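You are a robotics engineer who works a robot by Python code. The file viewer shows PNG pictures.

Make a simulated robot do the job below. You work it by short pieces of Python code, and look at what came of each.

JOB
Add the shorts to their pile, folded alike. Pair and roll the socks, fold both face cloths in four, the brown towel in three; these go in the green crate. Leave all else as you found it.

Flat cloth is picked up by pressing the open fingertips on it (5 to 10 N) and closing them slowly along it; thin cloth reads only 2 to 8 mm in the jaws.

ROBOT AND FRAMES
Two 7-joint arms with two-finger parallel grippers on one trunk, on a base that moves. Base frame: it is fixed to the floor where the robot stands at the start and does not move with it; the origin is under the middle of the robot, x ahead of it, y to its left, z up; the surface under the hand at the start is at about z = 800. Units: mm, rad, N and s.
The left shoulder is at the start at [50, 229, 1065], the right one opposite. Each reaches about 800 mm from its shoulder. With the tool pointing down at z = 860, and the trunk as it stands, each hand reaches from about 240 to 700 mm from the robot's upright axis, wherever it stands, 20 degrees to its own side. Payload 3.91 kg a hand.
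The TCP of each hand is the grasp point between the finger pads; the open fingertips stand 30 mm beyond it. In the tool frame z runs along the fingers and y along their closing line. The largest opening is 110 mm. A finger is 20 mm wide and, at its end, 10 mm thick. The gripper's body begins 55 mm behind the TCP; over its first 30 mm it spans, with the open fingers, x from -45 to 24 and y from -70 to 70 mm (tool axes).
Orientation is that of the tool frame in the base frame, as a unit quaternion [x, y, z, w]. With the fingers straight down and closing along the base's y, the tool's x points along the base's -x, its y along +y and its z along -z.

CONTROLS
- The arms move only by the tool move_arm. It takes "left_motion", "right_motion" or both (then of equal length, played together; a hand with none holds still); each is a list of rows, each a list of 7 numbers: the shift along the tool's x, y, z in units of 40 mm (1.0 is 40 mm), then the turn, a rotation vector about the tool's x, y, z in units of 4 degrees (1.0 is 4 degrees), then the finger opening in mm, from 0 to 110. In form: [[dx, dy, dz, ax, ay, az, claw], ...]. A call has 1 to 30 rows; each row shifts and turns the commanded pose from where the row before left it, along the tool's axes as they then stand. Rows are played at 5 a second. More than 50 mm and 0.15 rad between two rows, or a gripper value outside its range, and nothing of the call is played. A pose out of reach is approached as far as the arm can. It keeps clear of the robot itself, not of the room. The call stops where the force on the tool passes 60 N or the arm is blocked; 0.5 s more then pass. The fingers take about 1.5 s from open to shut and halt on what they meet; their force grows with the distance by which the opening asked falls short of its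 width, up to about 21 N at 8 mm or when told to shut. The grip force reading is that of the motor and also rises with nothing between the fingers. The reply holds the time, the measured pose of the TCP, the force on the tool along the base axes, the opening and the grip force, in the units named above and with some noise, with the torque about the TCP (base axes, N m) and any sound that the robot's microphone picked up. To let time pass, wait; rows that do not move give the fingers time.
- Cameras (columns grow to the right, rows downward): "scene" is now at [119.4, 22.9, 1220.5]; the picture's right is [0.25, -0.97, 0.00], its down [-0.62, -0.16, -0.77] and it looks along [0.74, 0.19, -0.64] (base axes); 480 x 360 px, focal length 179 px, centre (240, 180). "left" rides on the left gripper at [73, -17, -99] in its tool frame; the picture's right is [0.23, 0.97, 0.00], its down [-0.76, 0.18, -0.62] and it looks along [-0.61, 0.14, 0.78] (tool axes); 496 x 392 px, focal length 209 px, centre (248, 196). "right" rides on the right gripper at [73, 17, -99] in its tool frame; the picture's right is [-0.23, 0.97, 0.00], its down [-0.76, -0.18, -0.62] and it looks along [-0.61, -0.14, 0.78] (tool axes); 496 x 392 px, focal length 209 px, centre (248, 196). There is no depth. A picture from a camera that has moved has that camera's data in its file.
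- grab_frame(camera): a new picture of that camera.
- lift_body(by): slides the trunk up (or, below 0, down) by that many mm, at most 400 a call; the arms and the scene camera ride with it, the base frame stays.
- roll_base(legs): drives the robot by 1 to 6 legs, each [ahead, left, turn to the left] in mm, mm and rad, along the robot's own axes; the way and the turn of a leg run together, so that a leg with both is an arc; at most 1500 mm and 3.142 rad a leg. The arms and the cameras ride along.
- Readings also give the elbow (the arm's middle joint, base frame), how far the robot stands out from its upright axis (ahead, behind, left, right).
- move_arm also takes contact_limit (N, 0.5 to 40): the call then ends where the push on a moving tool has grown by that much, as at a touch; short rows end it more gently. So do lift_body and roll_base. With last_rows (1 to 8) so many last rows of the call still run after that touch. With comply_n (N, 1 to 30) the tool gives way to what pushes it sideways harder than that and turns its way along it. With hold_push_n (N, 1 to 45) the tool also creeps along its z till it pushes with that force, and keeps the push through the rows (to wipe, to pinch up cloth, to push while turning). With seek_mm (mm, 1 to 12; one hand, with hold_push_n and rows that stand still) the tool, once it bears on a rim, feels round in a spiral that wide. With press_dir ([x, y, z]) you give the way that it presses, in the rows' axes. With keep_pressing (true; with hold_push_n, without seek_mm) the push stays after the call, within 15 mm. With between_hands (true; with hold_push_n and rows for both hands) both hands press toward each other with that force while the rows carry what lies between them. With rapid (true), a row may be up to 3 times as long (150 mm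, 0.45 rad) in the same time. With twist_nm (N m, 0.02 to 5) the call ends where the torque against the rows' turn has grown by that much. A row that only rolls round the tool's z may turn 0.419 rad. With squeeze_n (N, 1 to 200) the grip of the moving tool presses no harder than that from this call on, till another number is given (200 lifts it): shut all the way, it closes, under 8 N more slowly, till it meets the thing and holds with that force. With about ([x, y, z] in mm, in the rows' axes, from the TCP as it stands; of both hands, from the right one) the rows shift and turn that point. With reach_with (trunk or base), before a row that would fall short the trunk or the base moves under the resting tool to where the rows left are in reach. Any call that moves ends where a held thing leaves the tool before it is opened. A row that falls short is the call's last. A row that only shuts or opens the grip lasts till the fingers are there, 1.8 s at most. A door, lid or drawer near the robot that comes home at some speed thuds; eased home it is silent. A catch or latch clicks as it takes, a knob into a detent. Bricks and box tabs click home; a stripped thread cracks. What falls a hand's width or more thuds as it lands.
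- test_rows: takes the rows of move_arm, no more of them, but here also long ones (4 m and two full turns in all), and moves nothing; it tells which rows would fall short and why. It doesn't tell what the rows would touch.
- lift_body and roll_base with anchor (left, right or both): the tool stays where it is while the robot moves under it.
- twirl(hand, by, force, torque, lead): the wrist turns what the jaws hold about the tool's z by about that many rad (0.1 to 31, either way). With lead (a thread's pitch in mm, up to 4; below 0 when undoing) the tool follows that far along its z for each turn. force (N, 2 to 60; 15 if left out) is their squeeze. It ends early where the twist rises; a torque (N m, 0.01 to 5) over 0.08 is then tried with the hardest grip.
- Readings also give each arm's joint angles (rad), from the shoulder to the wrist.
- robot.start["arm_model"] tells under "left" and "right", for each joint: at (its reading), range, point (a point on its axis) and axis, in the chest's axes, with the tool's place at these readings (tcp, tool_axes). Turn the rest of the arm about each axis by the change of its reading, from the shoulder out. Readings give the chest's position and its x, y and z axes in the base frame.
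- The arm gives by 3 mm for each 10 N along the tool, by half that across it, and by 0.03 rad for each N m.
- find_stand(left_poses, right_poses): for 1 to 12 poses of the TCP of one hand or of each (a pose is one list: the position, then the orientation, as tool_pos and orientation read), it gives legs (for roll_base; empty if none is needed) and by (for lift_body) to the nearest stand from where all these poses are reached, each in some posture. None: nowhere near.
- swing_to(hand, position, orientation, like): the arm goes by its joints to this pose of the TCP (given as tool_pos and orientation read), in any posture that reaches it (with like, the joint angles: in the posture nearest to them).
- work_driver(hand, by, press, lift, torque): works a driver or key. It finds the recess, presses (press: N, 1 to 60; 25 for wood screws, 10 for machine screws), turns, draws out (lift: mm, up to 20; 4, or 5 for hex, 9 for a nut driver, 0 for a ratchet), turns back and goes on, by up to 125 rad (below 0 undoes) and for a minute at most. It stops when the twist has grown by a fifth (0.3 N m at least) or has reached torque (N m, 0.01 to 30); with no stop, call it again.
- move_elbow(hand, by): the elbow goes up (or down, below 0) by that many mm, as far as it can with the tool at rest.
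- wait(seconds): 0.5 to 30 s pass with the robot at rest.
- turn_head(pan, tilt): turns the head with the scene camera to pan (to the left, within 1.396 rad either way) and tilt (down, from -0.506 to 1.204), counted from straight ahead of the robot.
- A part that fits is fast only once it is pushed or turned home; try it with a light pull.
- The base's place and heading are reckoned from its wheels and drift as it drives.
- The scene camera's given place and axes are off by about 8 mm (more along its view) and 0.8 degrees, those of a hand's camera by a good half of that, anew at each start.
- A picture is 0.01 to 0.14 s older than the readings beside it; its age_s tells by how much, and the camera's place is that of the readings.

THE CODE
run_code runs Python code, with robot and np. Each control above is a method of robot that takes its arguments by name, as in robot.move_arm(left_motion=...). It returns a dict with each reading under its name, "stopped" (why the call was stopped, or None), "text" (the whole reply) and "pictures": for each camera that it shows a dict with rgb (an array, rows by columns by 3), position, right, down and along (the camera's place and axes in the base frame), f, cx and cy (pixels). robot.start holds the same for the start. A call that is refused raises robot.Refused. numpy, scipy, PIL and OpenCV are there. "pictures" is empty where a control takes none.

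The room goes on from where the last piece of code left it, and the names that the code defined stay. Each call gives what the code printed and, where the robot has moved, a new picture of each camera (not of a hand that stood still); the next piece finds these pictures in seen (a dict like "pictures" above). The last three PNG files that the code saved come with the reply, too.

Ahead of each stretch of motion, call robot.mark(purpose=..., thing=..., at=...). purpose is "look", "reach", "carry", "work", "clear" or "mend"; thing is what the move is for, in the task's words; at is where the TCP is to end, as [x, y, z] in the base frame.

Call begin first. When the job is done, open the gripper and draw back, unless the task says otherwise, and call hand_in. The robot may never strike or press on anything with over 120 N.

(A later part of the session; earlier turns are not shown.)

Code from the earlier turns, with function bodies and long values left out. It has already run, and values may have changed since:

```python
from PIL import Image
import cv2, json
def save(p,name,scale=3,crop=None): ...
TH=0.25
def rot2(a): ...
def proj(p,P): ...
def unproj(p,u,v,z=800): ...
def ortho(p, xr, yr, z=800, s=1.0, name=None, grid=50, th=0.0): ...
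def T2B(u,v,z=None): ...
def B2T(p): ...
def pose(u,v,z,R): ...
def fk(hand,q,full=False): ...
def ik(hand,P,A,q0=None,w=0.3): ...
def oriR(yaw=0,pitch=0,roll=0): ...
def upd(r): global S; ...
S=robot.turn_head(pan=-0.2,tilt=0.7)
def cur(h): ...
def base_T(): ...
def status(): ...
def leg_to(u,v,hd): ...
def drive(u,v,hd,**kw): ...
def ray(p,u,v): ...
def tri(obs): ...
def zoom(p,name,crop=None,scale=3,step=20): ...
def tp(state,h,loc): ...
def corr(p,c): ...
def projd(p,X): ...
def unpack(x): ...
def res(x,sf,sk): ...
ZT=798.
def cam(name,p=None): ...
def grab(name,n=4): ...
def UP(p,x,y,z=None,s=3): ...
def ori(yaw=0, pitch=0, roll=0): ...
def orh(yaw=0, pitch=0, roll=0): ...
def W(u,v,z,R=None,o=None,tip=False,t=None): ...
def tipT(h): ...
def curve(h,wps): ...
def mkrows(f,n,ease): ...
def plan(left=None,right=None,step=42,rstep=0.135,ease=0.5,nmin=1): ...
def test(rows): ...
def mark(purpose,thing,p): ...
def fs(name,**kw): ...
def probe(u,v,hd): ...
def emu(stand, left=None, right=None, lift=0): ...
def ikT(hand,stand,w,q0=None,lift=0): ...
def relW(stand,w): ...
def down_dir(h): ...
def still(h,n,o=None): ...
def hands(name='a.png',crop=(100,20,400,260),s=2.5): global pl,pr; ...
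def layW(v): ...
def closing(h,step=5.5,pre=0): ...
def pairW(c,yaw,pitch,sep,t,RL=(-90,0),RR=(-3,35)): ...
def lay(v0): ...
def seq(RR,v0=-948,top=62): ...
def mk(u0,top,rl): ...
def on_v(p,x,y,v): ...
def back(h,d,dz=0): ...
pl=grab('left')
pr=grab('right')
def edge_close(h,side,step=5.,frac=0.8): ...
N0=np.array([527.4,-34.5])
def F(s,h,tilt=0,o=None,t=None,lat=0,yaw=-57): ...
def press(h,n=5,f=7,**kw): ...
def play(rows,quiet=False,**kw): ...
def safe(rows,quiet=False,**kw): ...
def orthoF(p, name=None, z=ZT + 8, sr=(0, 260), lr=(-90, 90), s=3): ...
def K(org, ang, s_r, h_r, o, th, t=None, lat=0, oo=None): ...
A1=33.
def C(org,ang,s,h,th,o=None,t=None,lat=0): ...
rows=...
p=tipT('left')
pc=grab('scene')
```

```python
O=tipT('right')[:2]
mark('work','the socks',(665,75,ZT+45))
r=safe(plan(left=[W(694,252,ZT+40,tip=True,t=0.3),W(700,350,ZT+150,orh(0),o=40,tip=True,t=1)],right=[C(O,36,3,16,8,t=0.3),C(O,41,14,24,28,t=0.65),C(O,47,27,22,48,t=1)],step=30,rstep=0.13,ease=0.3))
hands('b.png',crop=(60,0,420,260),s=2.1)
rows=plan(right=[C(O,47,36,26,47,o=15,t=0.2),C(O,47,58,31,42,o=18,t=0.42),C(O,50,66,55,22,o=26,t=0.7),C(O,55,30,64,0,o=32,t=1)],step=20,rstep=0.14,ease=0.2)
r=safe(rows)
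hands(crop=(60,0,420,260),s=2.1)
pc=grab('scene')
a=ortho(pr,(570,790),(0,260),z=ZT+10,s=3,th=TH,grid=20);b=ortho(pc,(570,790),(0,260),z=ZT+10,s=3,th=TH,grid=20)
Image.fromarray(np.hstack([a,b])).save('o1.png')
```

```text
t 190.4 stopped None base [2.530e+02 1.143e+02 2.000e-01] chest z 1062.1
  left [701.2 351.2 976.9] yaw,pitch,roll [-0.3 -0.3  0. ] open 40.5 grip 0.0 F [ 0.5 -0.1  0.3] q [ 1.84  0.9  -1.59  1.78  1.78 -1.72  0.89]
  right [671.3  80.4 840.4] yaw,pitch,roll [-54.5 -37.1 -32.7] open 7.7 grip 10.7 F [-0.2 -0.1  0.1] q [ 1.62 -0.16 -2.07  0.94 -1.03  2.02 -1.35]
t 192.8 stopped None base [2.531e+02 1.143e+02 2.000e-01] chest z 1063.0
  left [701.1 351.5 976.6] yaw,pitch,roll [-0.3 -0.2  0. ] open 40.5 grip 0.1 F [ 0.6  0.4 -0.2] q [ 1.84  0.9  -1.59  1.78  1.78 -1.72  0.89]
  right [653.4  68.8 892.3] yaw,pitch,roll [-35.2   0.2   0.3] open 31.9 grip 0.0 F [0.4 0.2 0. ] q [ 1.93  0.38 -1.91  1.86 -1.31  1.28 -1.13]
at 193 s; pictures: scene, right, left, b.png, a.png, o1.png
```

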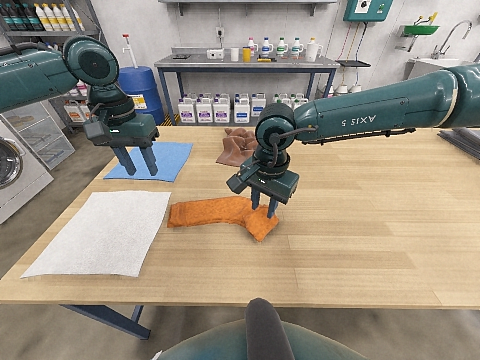

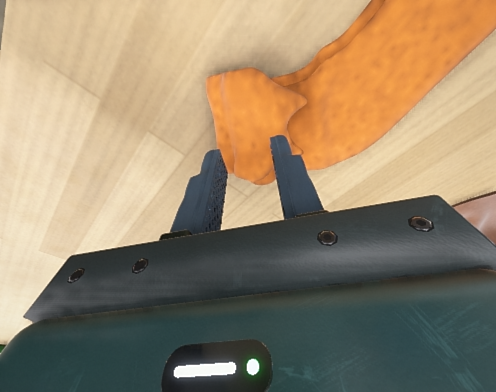

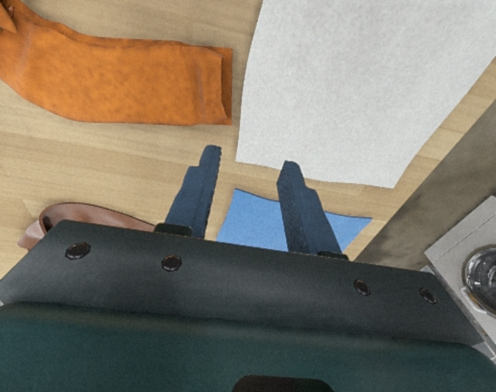

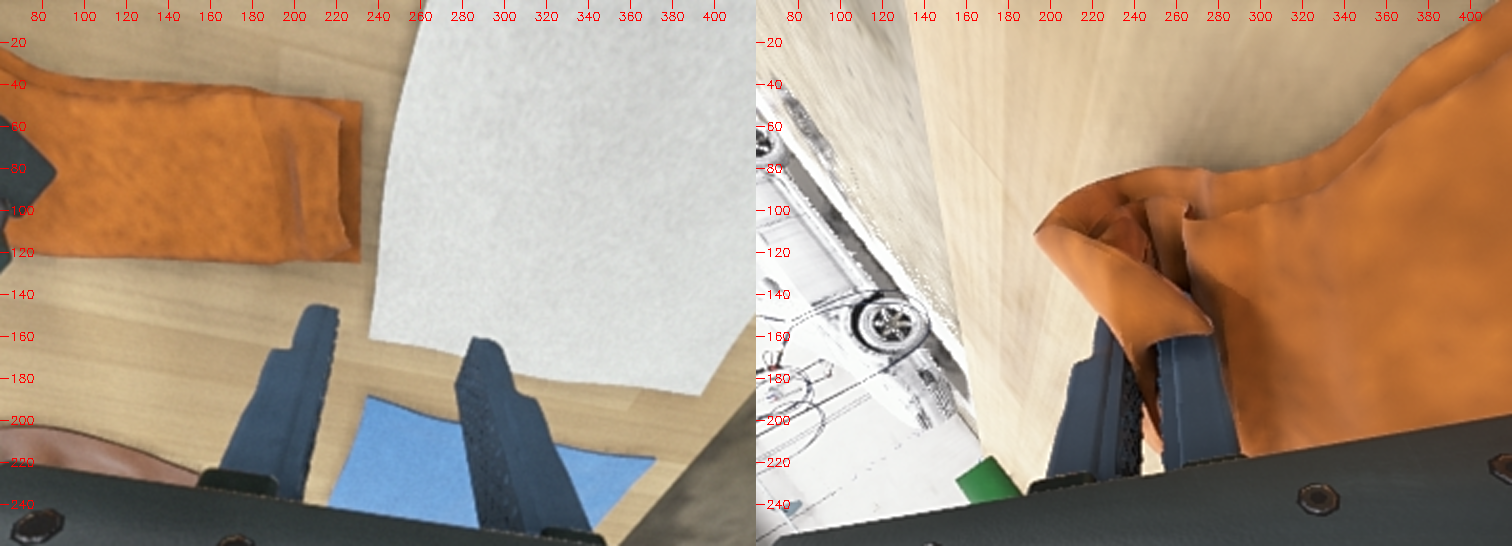

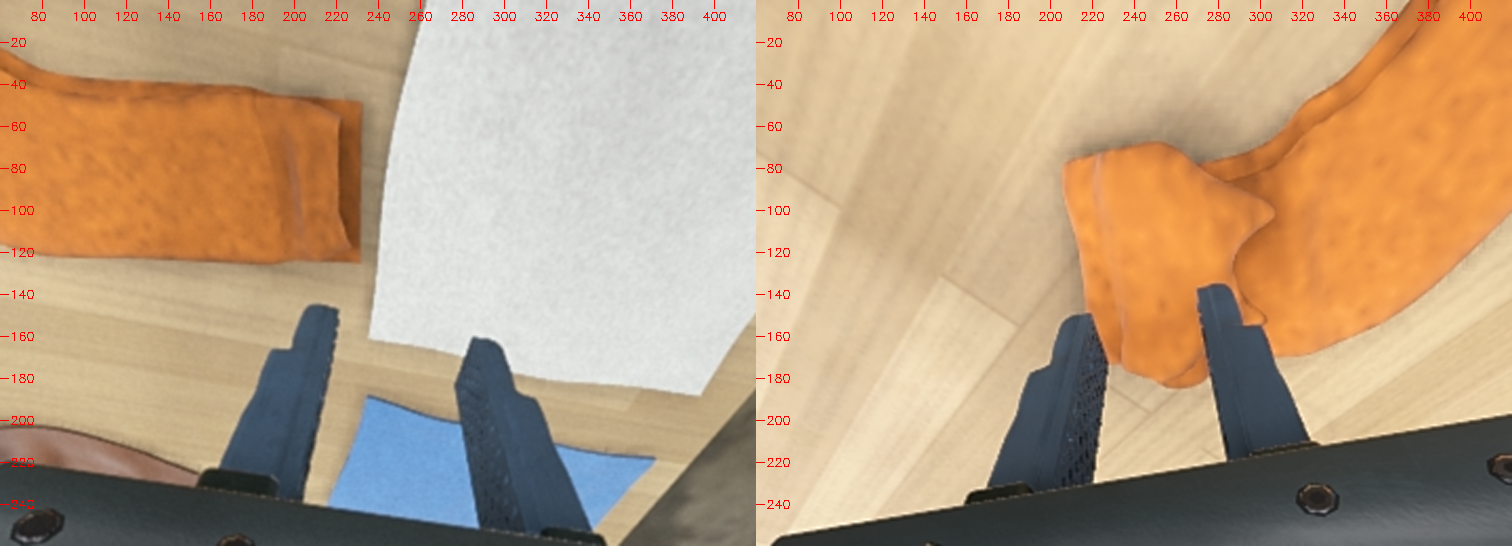

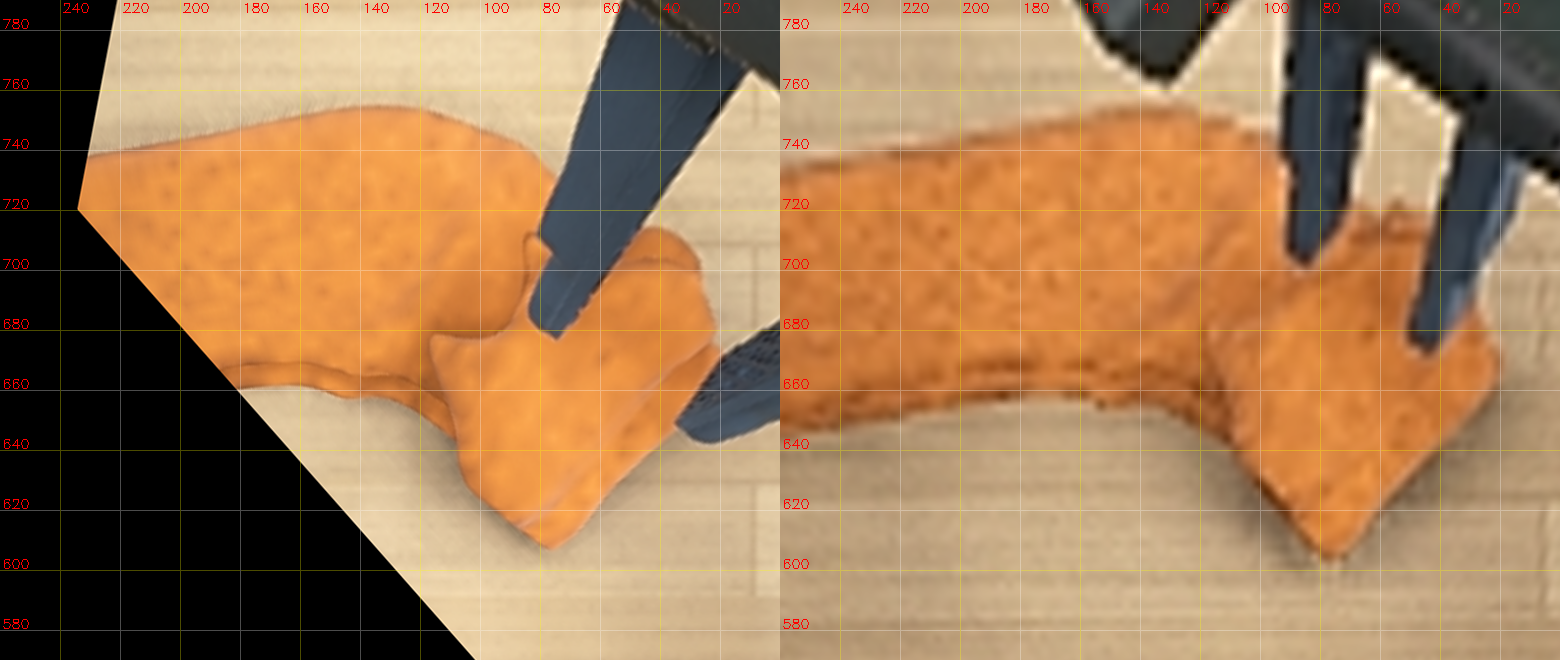

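```python
HZ={'left':3.5,'right':-0.5}
def KL(org,ang,s_r,h_r,o,th,t=None,lat=0,oo=None): return K(org,ang,s_r,h_r+HZ['left'],o,th,t,lat,oo)
def CL(org,ang,s,h,th,o=None,t=None,lat=0): return C(org,ang,s,h+HZ['left'],th,o,t,lat)
O=np.array([643.,47.]);A=49
mark('work','the socks',(652,58,ZT+36))
rows=plan(right=[W(640,-20,ZT+100,orh(-20),o=40,tip=True,t=0.3),W(640,-230,ZT+130,orh(0),o=44,tip=True,t=1)],
          left=[W(690,260,ZT+125,orh(-12),o=38,tip=True,t=0.35),KL(O,A,-6,70,32,-8,t=0.8),KL(O,A,-7,32,32,-14,t=1)],step=36,ease=0.4)
r=safe(rows)
hands(crop=(60,0,420,260),s=2.1)
a=ortho(pl,(570,790),(-30,230),z=ZT+8,s=3,th=TH,grid=20,name='o1.png')
```

```text
t 197.6 stopped None base [2.531e+02 1.143e+02 2.000e-01] chest z 1063.0
  left [644.3  47.5 866.8] yaw,pitch,roll [-41.7   9.3  10.4] open 31.5 grip 0.1 F [0.7 0.6 0.3] q [ 1.72 -0.04 -1.75  1.6   1.57 -1.57  0.92]
  right [ 641.4 -229.2  958.8] yaw,pitch,roll [ 0.2 -0.1 -0.1] open 42.0 grip 0.0 F [0.2 0.6 0.2] q [ 2.12  1.27 -1.92  1.99 -1.35  1.67 -2.44]
at 198 s; pictures: scene, right, left, a.png, o1.png
```

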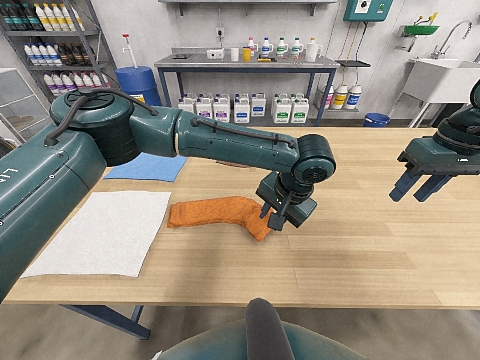

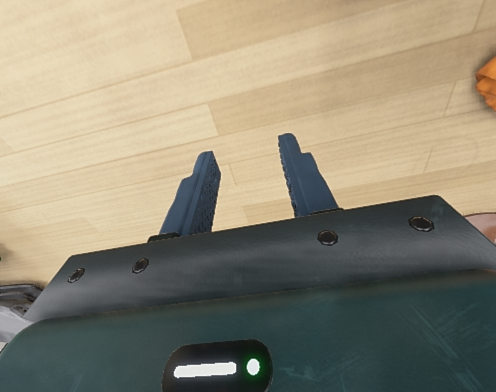

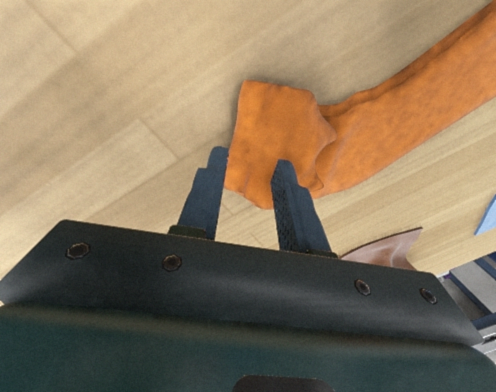

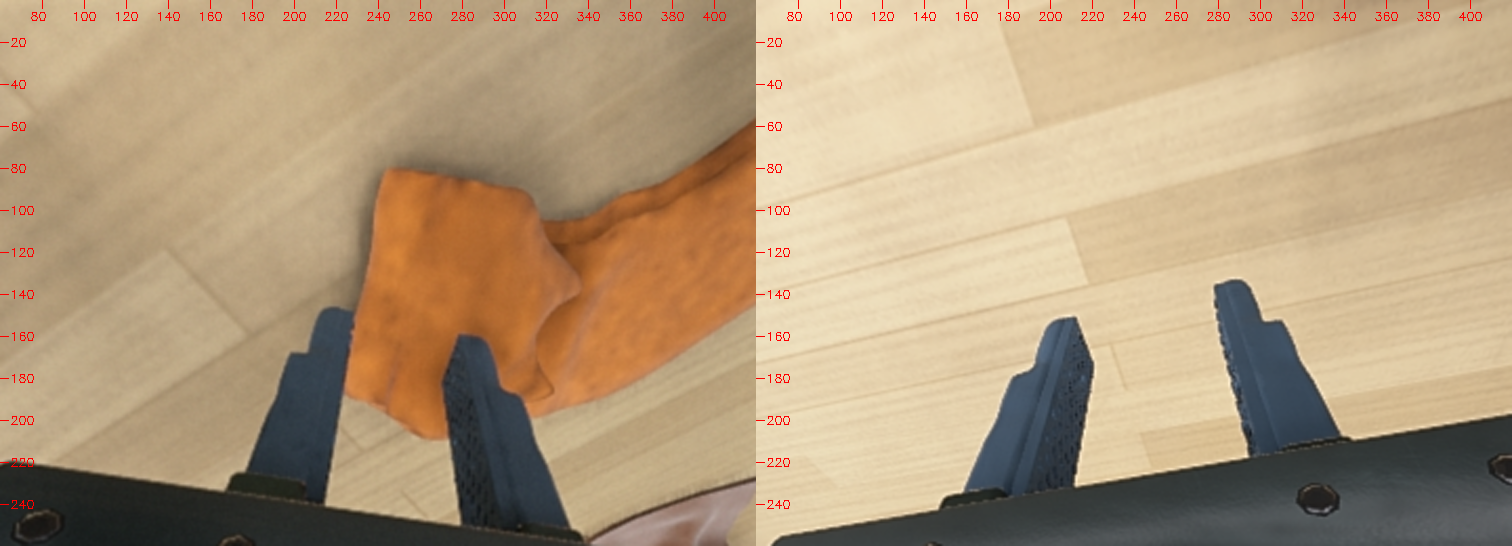

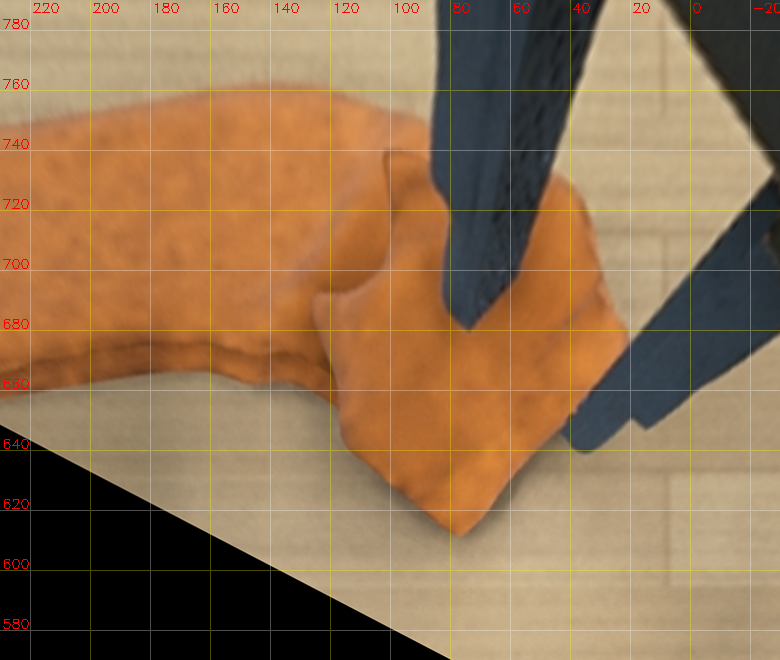

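```python
r=safe(plan(left=[KL(O,A,-6,2.5,32,-13,lat=-3)],step=12,ease=0.3),quiet=True);print(S['left_contact_force'])
r=safe(plan(left=[KL(O,A,6,3,19,-9,t=0.55,lat=-3),KL(O,A,16,5,8,-3,t=0.9,lat=-3),KL(O,A,17,6,7,-2,t=1,lat=-3,oo=3)],nmin=7,ease=0))
hands('b.png',crop=(60,0,420,260),s=2.1)
```

```text
[0.0, 1.0, 0.8]
t 200.4 stopped None base [2.531e+02 1.143e+02 2.000e-01] chest z 1062.9
  left [658.5  59.7 838.8] yaw,pitch,roll [-41.2   1.2   1.2] open 3.7 grip 17.4 F [-0.5 -0.3  2.9] q [ 1.61  0.09 -1.72  1.59  1.58 -1.45  0.78]
  right [ 641.3 -229.7  959.3] yaw,pitch,roll [ 0.  -0.1 -0.1] open 42.0 grip 0.0 F [0.1 0.5 0.1] q [ 2.12  1.27 -1.92  1.99 -1.35  1.67 -2.44]
at 200 s; pictures: scene, left, b.png
```

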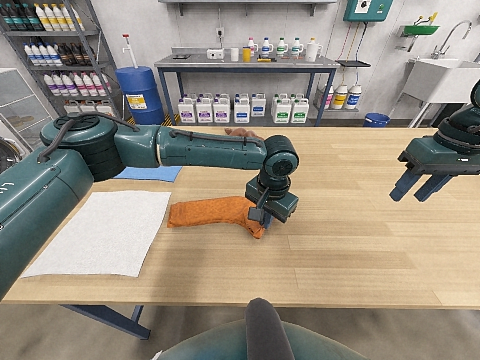

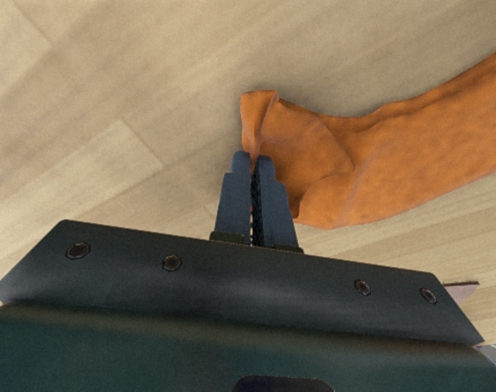

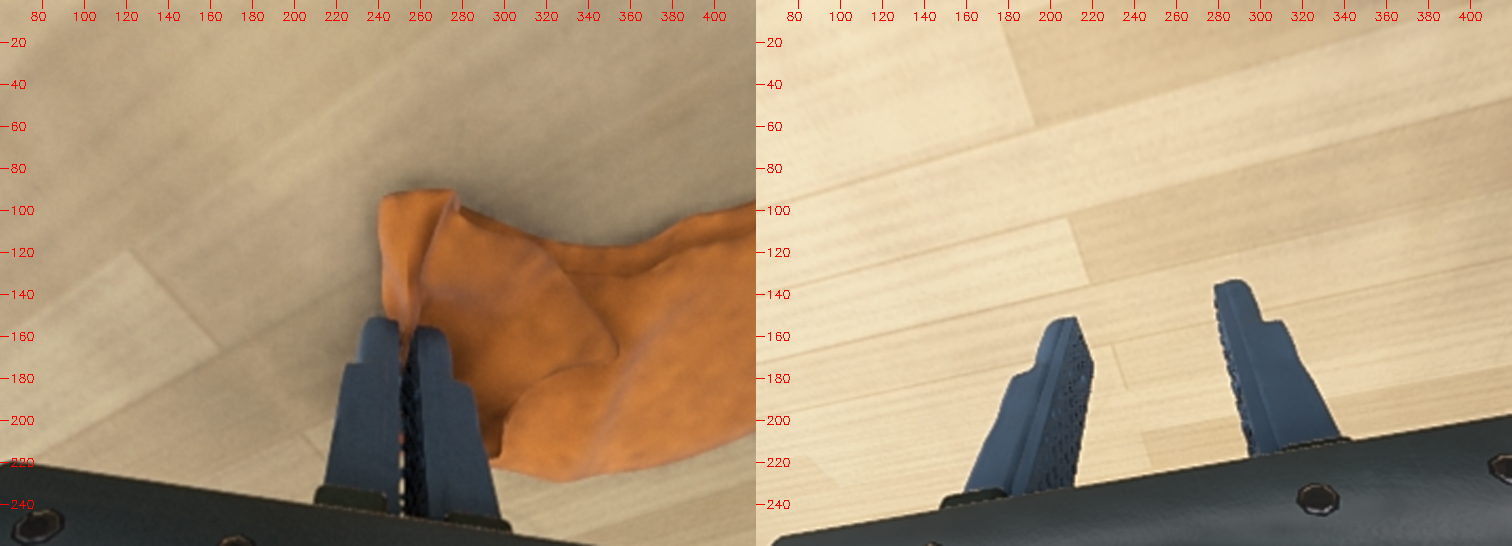

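```python
def PL(u,v,h,ang,th,o=None,t=None): return W(u,v,ZT+h+HZ['left'],orh(ang-90,0,-th),o=o,tip=True,t=t)
mark('work','the socks',(703,143,ZT+50))
r=safe(plan(left=[PL(663,66,28,50,4,t=0.25),PL(673,80,46,56,16,t=0.5)],step=12,ease=0.3) if False else plan(left=[PL(663,66,28,50,4,t=0.5),PL(675,83,47,57,18,t=1)],step=12,ease=0.3),quiet=True)
hands('b.png',crop=(60,0,420,260),s=2.1)
r=safe(plan(left=[PL(692,108,42,68,34,t=0.5),PL(701,126,28,77,48,t=1)],step=12,rstep=0.12,ease=0.3))
hands(crop=(60,0,420,260),s=2.1)
pc=grab('scene'); zoom(pc,'s.png',(160,150,330,270),7)
```

```text
t 204.0 stopped None base [2.531e+02 1.143e+02 2.000e-01] chest z 1068.2
  left [705.5 147.3 849.8] yaw,pitch,roll [-18.9 -14.1 -46.4] open 4.2 grip 3.3 F [-0.3 -1.5  0.2] q [ 1.21  0.65 -1.35  1.62  1.99 -1.07  0.52]
  right [ 641.4 -229.6  959.3] yaw,pitch,roll [ 0.  -0.1 -0.1] open 42.0 grip 0.1 F [0.2 0.4 0.1] q [ 2.11  1.27 -1.93  1.99 -1.36  1.66 -2.44]
at 205 s; pictures: scene, left, b.png, a.png, s.png
```

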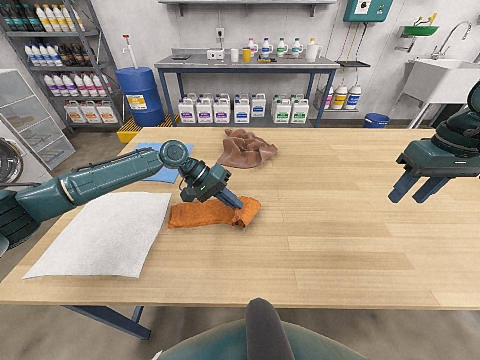

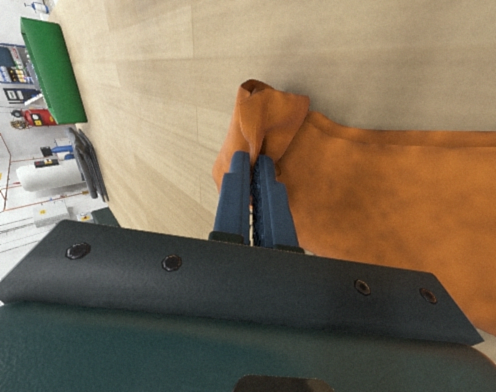

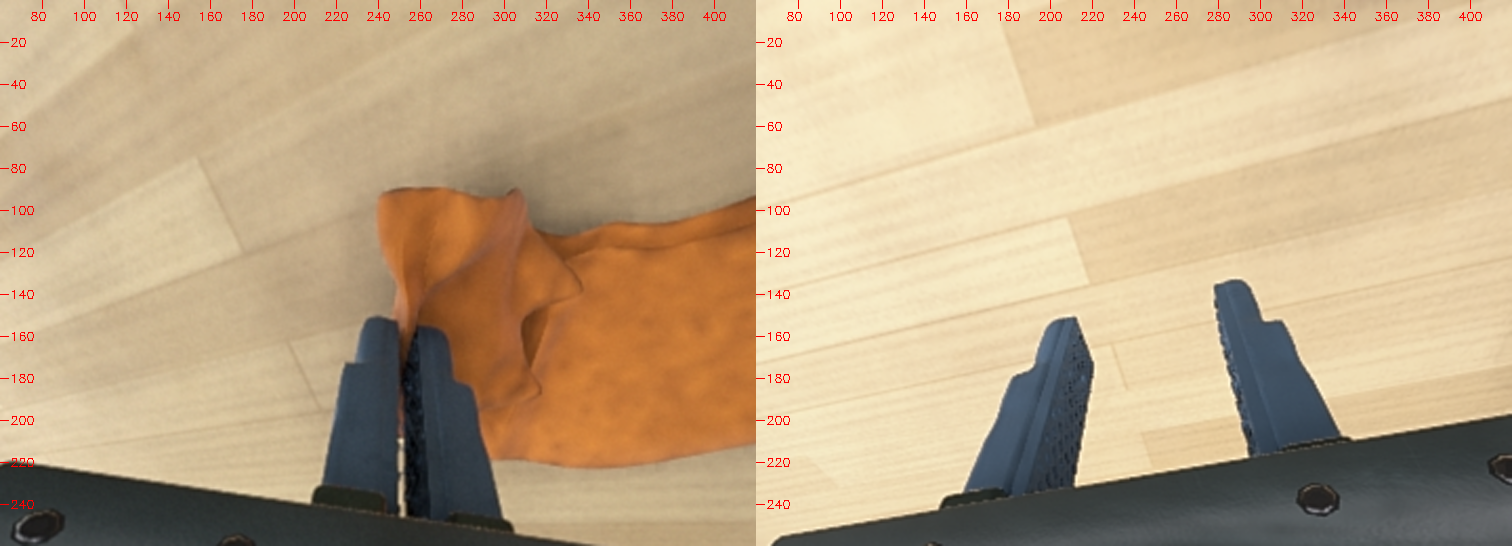

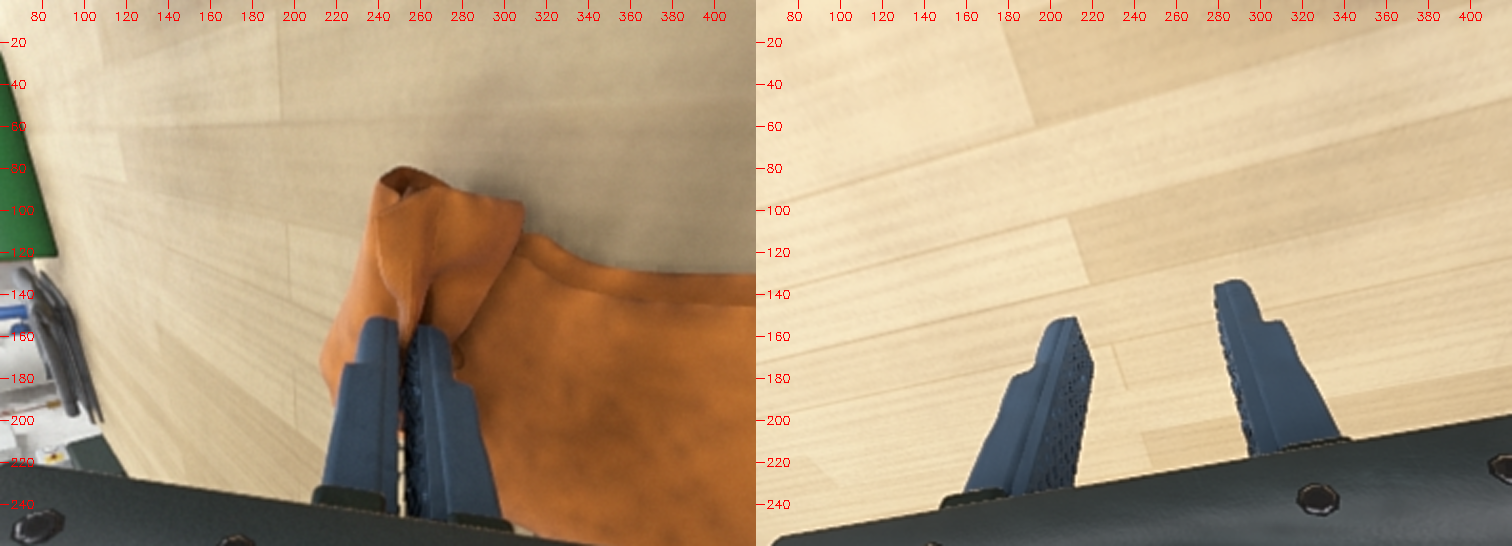

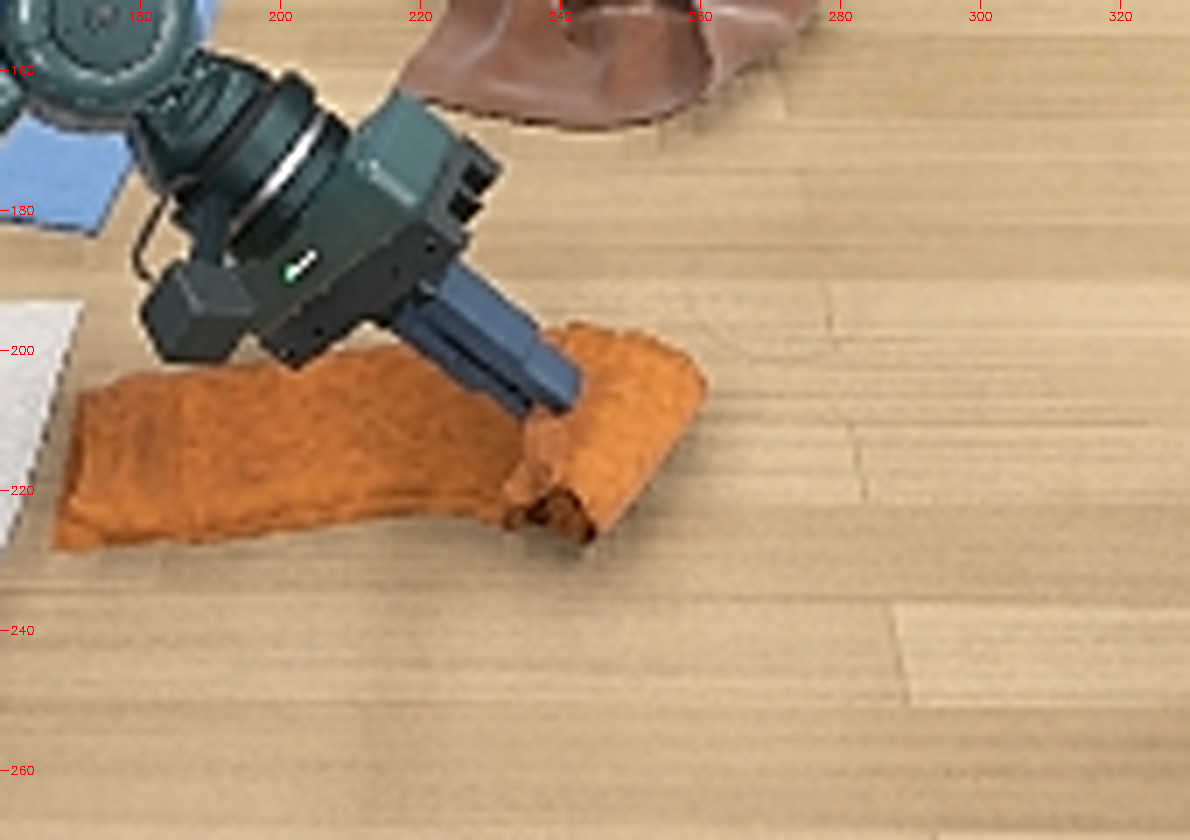

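```python
r=safe(plan(left=[PL(702,134,27,77,47,o=13,t=0.2),PL(706,156,33,77,42,o=16,t=0.42),PL(704,152,62,78,20,o=26,t=0.7),PL(692,98,62,78,-6,o=34,t=1)],step=20,rstep=0.14,ease=0.2))
def lookL(ur=(600,800),vr=(30,330),z=ZT+12):
    global pc
    hands(crop=(60,0,420,260),s=2.1)
    pc=grab('scene')
    a=ortho(pl,ur,vr,z=z,s=2.6,th=TH,grid=20);b=ortho(pc,ur,vr,z=z,s=2.6,th=TH,grid=20)
    Image.fromarray(np.hstack([a,b])).save('o1.png')
lookL()
```

```text
t 208.5 stopped None base [2.531e+02 1.143e+02 2.000e-01] chest z 1067.8
  left [691.2  95.5 893.2] yaw,pitch,roll [-12.1   1.6   5.9] open 34.3 grip 0.0 F [0.7 0.7 0.1] q [ 1.69  0.14 -1.67  1.53  1.65 -1.59  1.17]
  right [ 641.5 -229.2  959.4] yaw,pitch,roll [ 0.  -0.1 -0.2] open 42.0 grip 0.0 F [-0.1  0.4 -0.1] q [ 2.11  1.27 -1.92  1.99 -1.36  1.66 -2.44]
at 208 s; pictures: scene, left, a.png, o1.png
```

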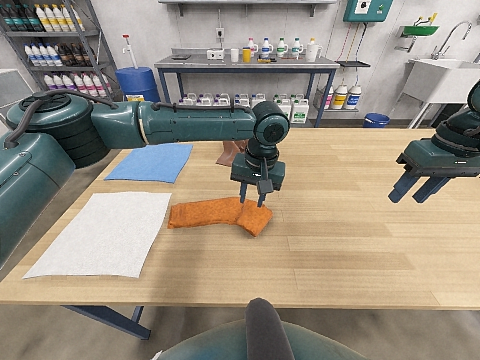

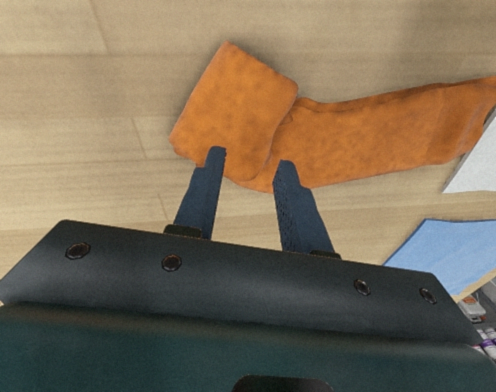

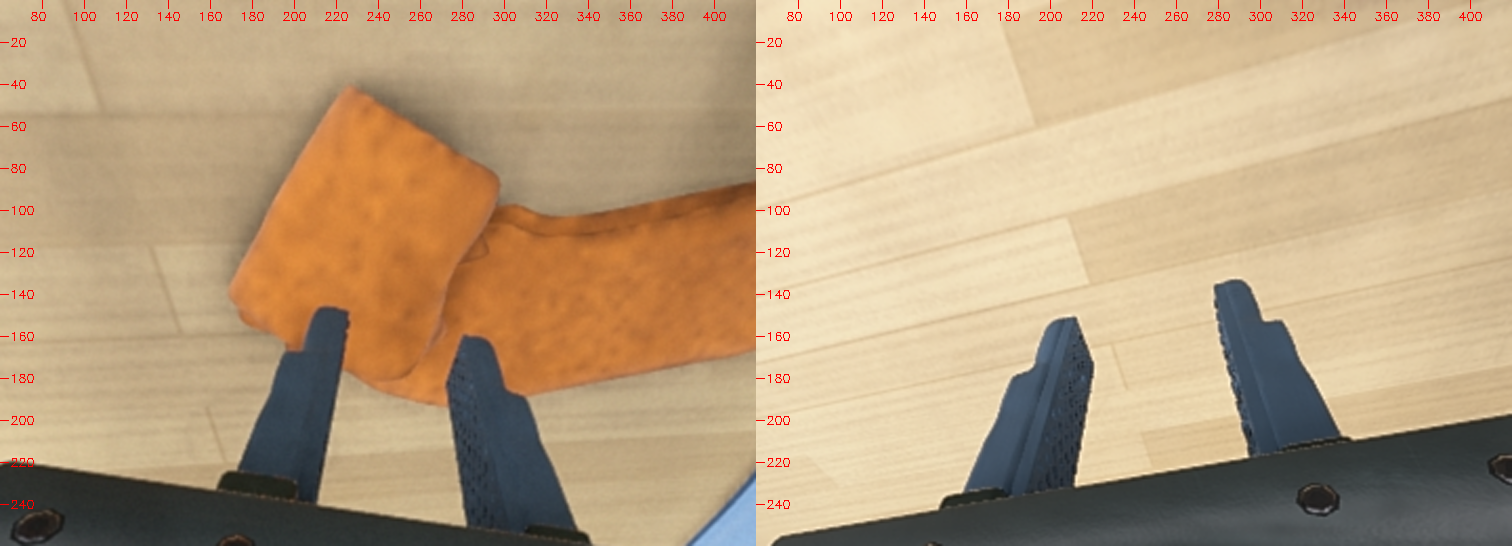

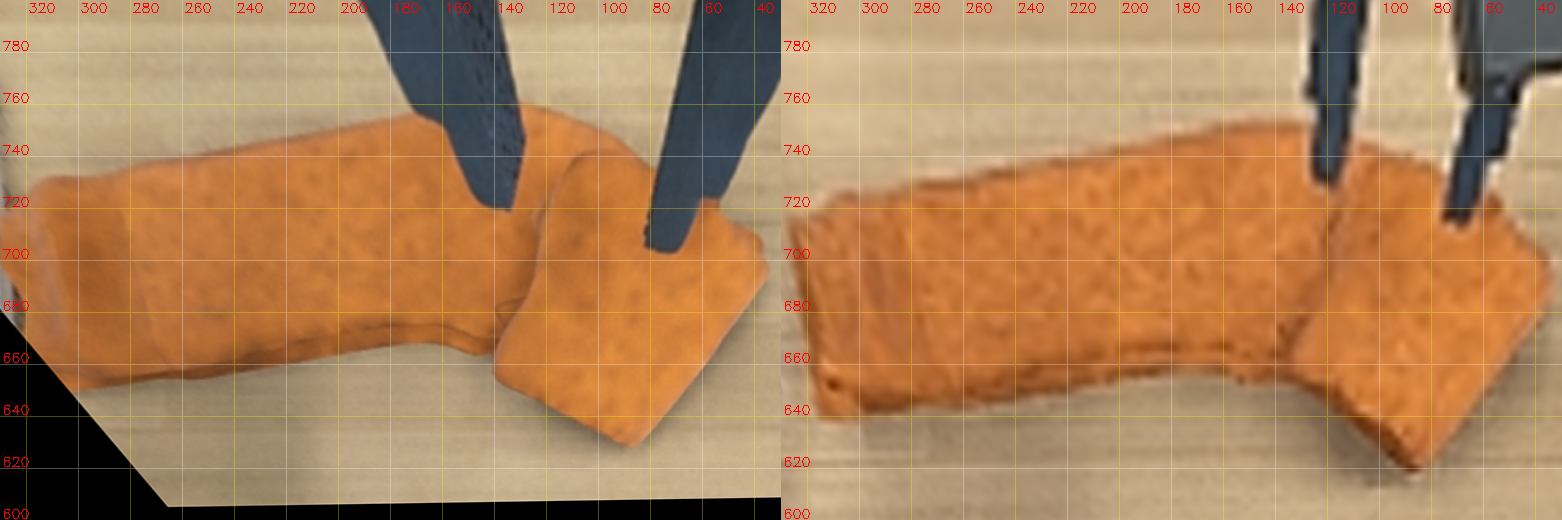

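```python
status()
O=np.array([664.,61.]);A=54
mark('work','the socks',(712,190,ZT+55))
r=safe(plan(left=[KL(O,A,-7,36,34,-12),KL(O,A,-7,2.5,34,-12)],step=16,rstep=0.13,ease=0.3),quiet=True);print(S['left_contact_force'])
r=safe(plan(left=[KL(O,A,7,3,20,-8,t=0.55),KL(O,A,17,4.5,9,-3,t=0.9),KL(O,A,18,5,8,-2,t=1,oo=2)],nmin=7,ease=0))
hands('b.png',crop=(60,0,420,260),s=2.1)
r=safe(plan(left=[PL(680,86,34,57,4,t=0.22),PL(692,112,60,65,18,t=0.52),PL(705,150,52,76,35,t=0.8),PL(711,174,31,83,48,t=1)],step=14,rstep=0.12,ease=0.3))
hands(crop=(60,0,420,260),s=2.1)
pc=grab('scene'); zoom(pc,'s.png',(150,150,320,270),7)
```

```text
t 208.5 stopped None base [2.531e+02 1.143e+02 2.000e-01] chest z 1067.8
  left [691.2  95.5 893.2] yaw,pitch,roll [-12.1   1.6   5.9] open 34.3 grip 0.0 F [0.7 0.7 0.1] q [ 1.69  0.14 -1.67  1.53  1.65 -1.59  1.17]
  right [ 641.5 -229.2  959.4] yaw,pitch,roll [ 0.  -0.1 -0.2] open 42.0 grip 0.0 F [-0.1  0.4 -0.1] q [ 2.11  1.27 -1.92  1.99 -1.36  1.66 -2.44]
[0.3, 1.1, 1.7]
t 212.6 stopped None base [2.531e+02 1.143e+02 2.000e-01] chest z 1068.0
  left [675.5  76.5 839.1] yaw,pitch,roll [-36.    1.2   1.7] open 6.6 grip 12.1 F [ 0.2 -0.9  4.6] q [ 1.58  0.13 -1.71  1.57  1.56 -1.46  0.81]
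  right [ 641.1 -229.6  959.4] yaw,pitch,roll [ 0.  -0.1 -0.1] open 42.0 grip 0.1 F [0.2 0.5 0. ] q [ 2.11  1.27 -1.92  1.99 -1.36  1.66 -2.44]
t 216.1 stopped None base [2.531e+02 1.143e+02 2.000e-01] chest z 1068.6
  left [713.5 197.5 850. ] yaw,pitch,roll [-10.3  -7.4 -47.6] open 6.4 grip 11.6 F [ 0.1 -0.8  0.4] q [ 1.19  0.79 -1.34  1.67  2.01 -1.04  0.52]
  right [ 641.3 -229.4  959.1] yaw,pitch,roll [ 0.  -0.1 -0.1] open 42.0 grip 0.2 F [0.2 0.3 0. ] q [ 2.11  1.27 -1.92  2.   -1.36  1.66 -2.44]
at 216 s; pictures: scene, left, b.png, a.png, s.png
```

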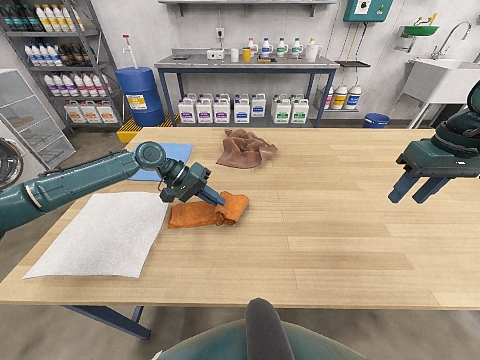

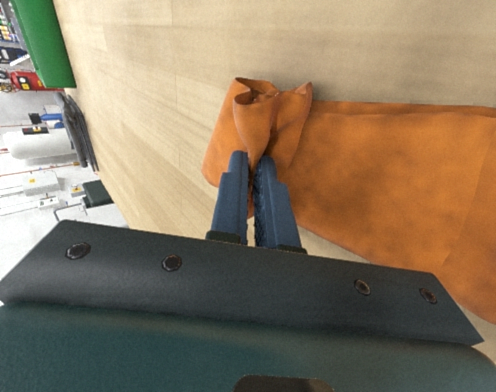

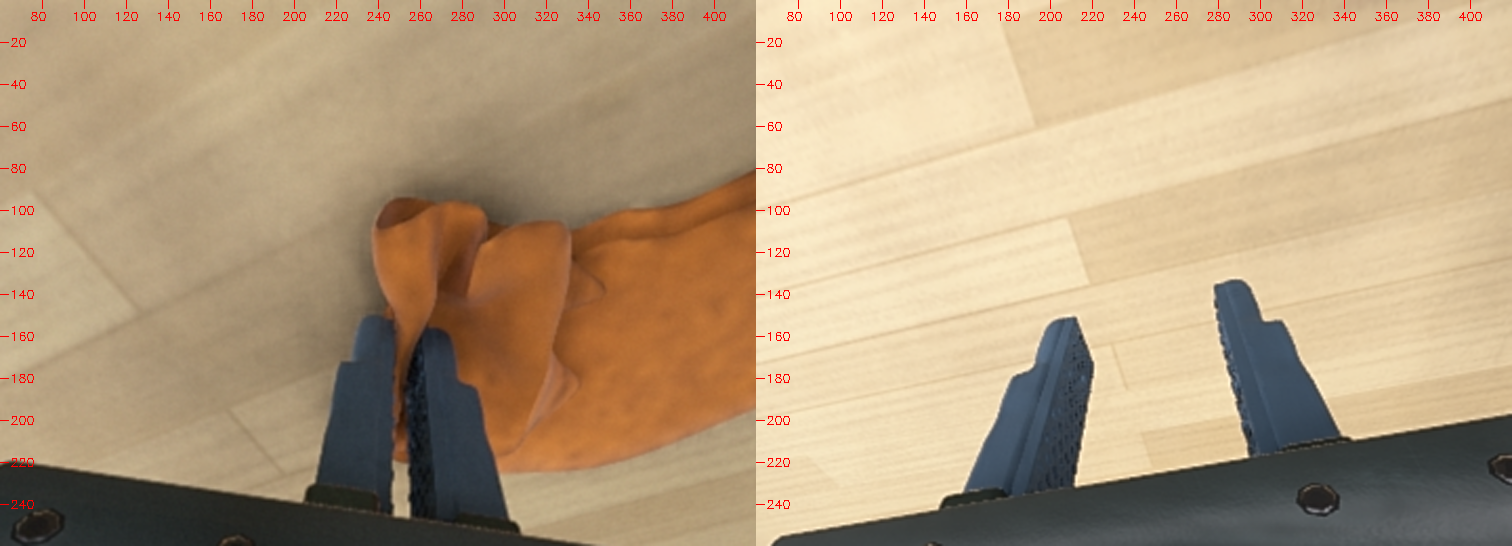

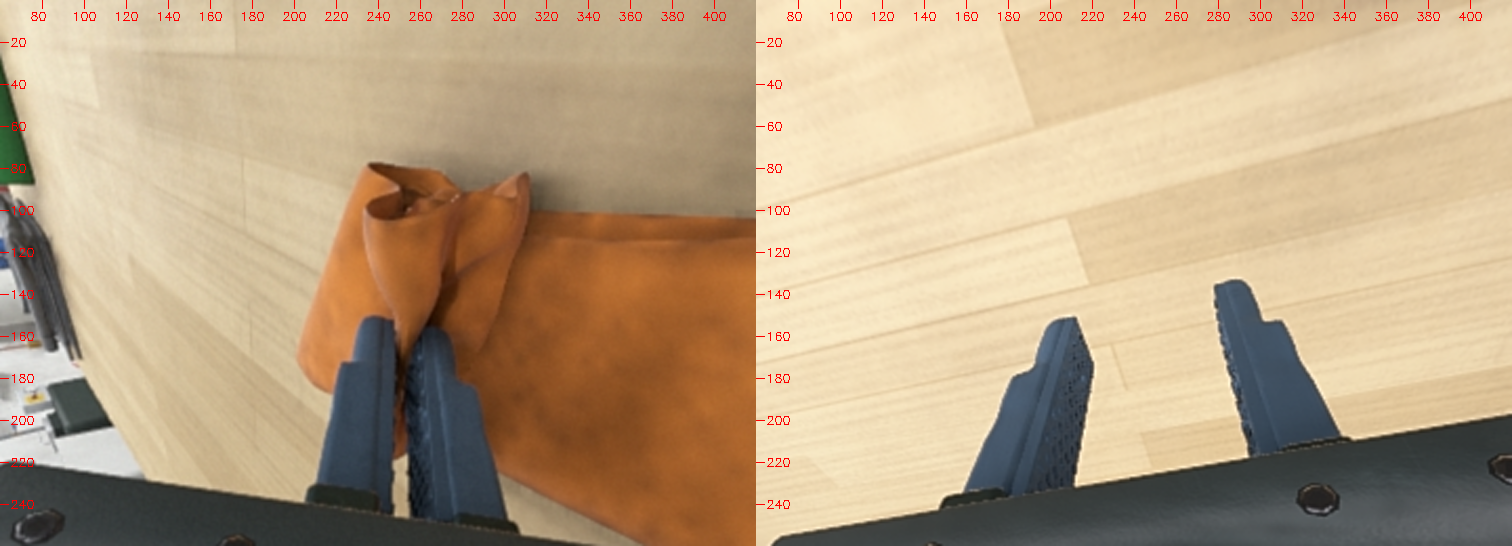

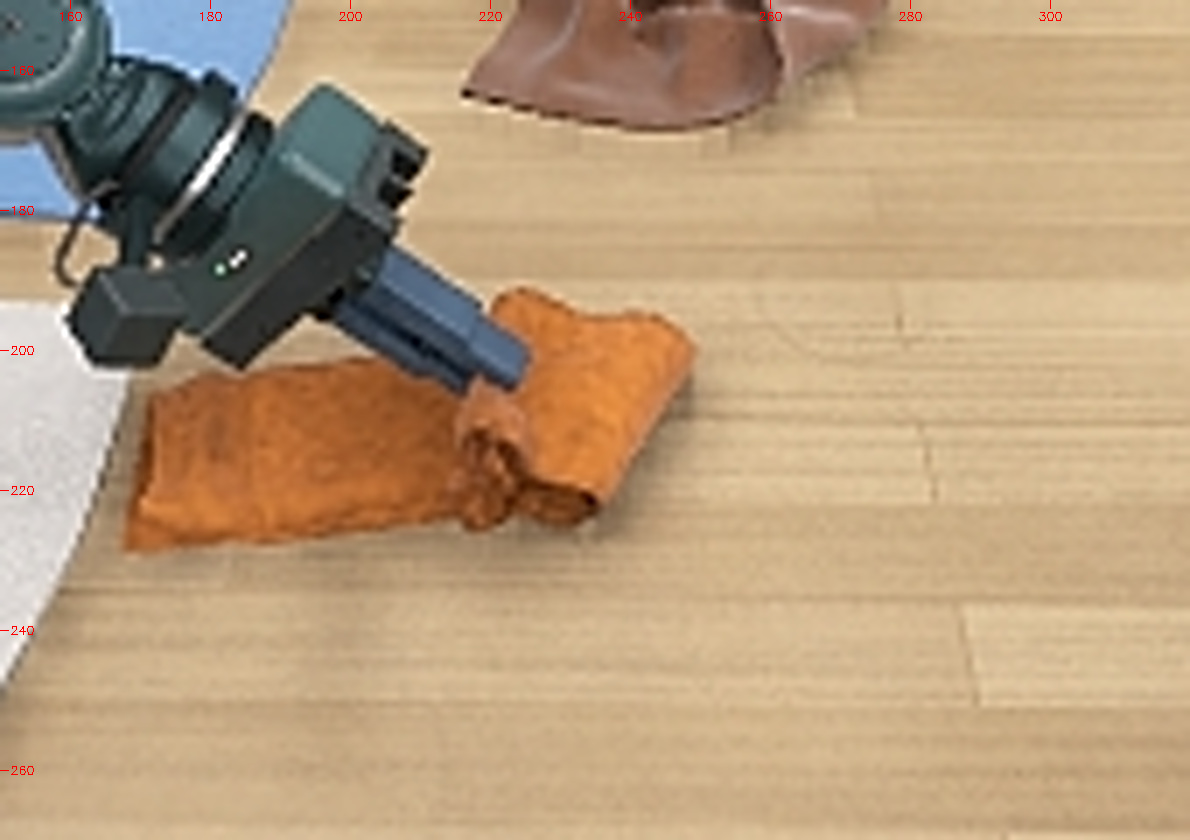

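```python
status()
pl=grab('left',10); pc=grab('scene',12)
def enh(im):
    lab=cv2.cvtColor(im,cv2.COLOR_RGB2LAB); lab[...,0]=cv2.createCLAHE(3.0,(3,3)).apply(lab[...,0]); return cv2.cvtColor(lab,cv2.COLOR_LAB2RGB)
Image.fromarray(enh(zoom(pl,None,(180,55,340,225),7))).save('a.png')
Image.fromarray(enh(zoom(pc,None,(195,180,260,235),16))).save('s.png')
```

```text
t 216.1 stopped None base [2.531e+02 1.143e+02 2.000e-01] chest z 1068.6
  left [713.5 197.5 850. ] yaw,pitch,roll [-10.3  -7.4 -47.6] open 6.4 grip 11.6 F [ 0.1 -0.8  0.4] q [ 1.19  0.79 -1.34  1.67  2.01 -1.04  0.52]
  right [ 641.3 -229.4  959.1] yaw,pitch,roll [ 0.  -0.1 -0.1] open 42.0 grip 0.2 F [0.2 0.3 0. ] q [ 2.11  1.27 -1.92  2.   -1.36  1.66 -2.44]
at 216 s; pictures: a.png, s.png
```

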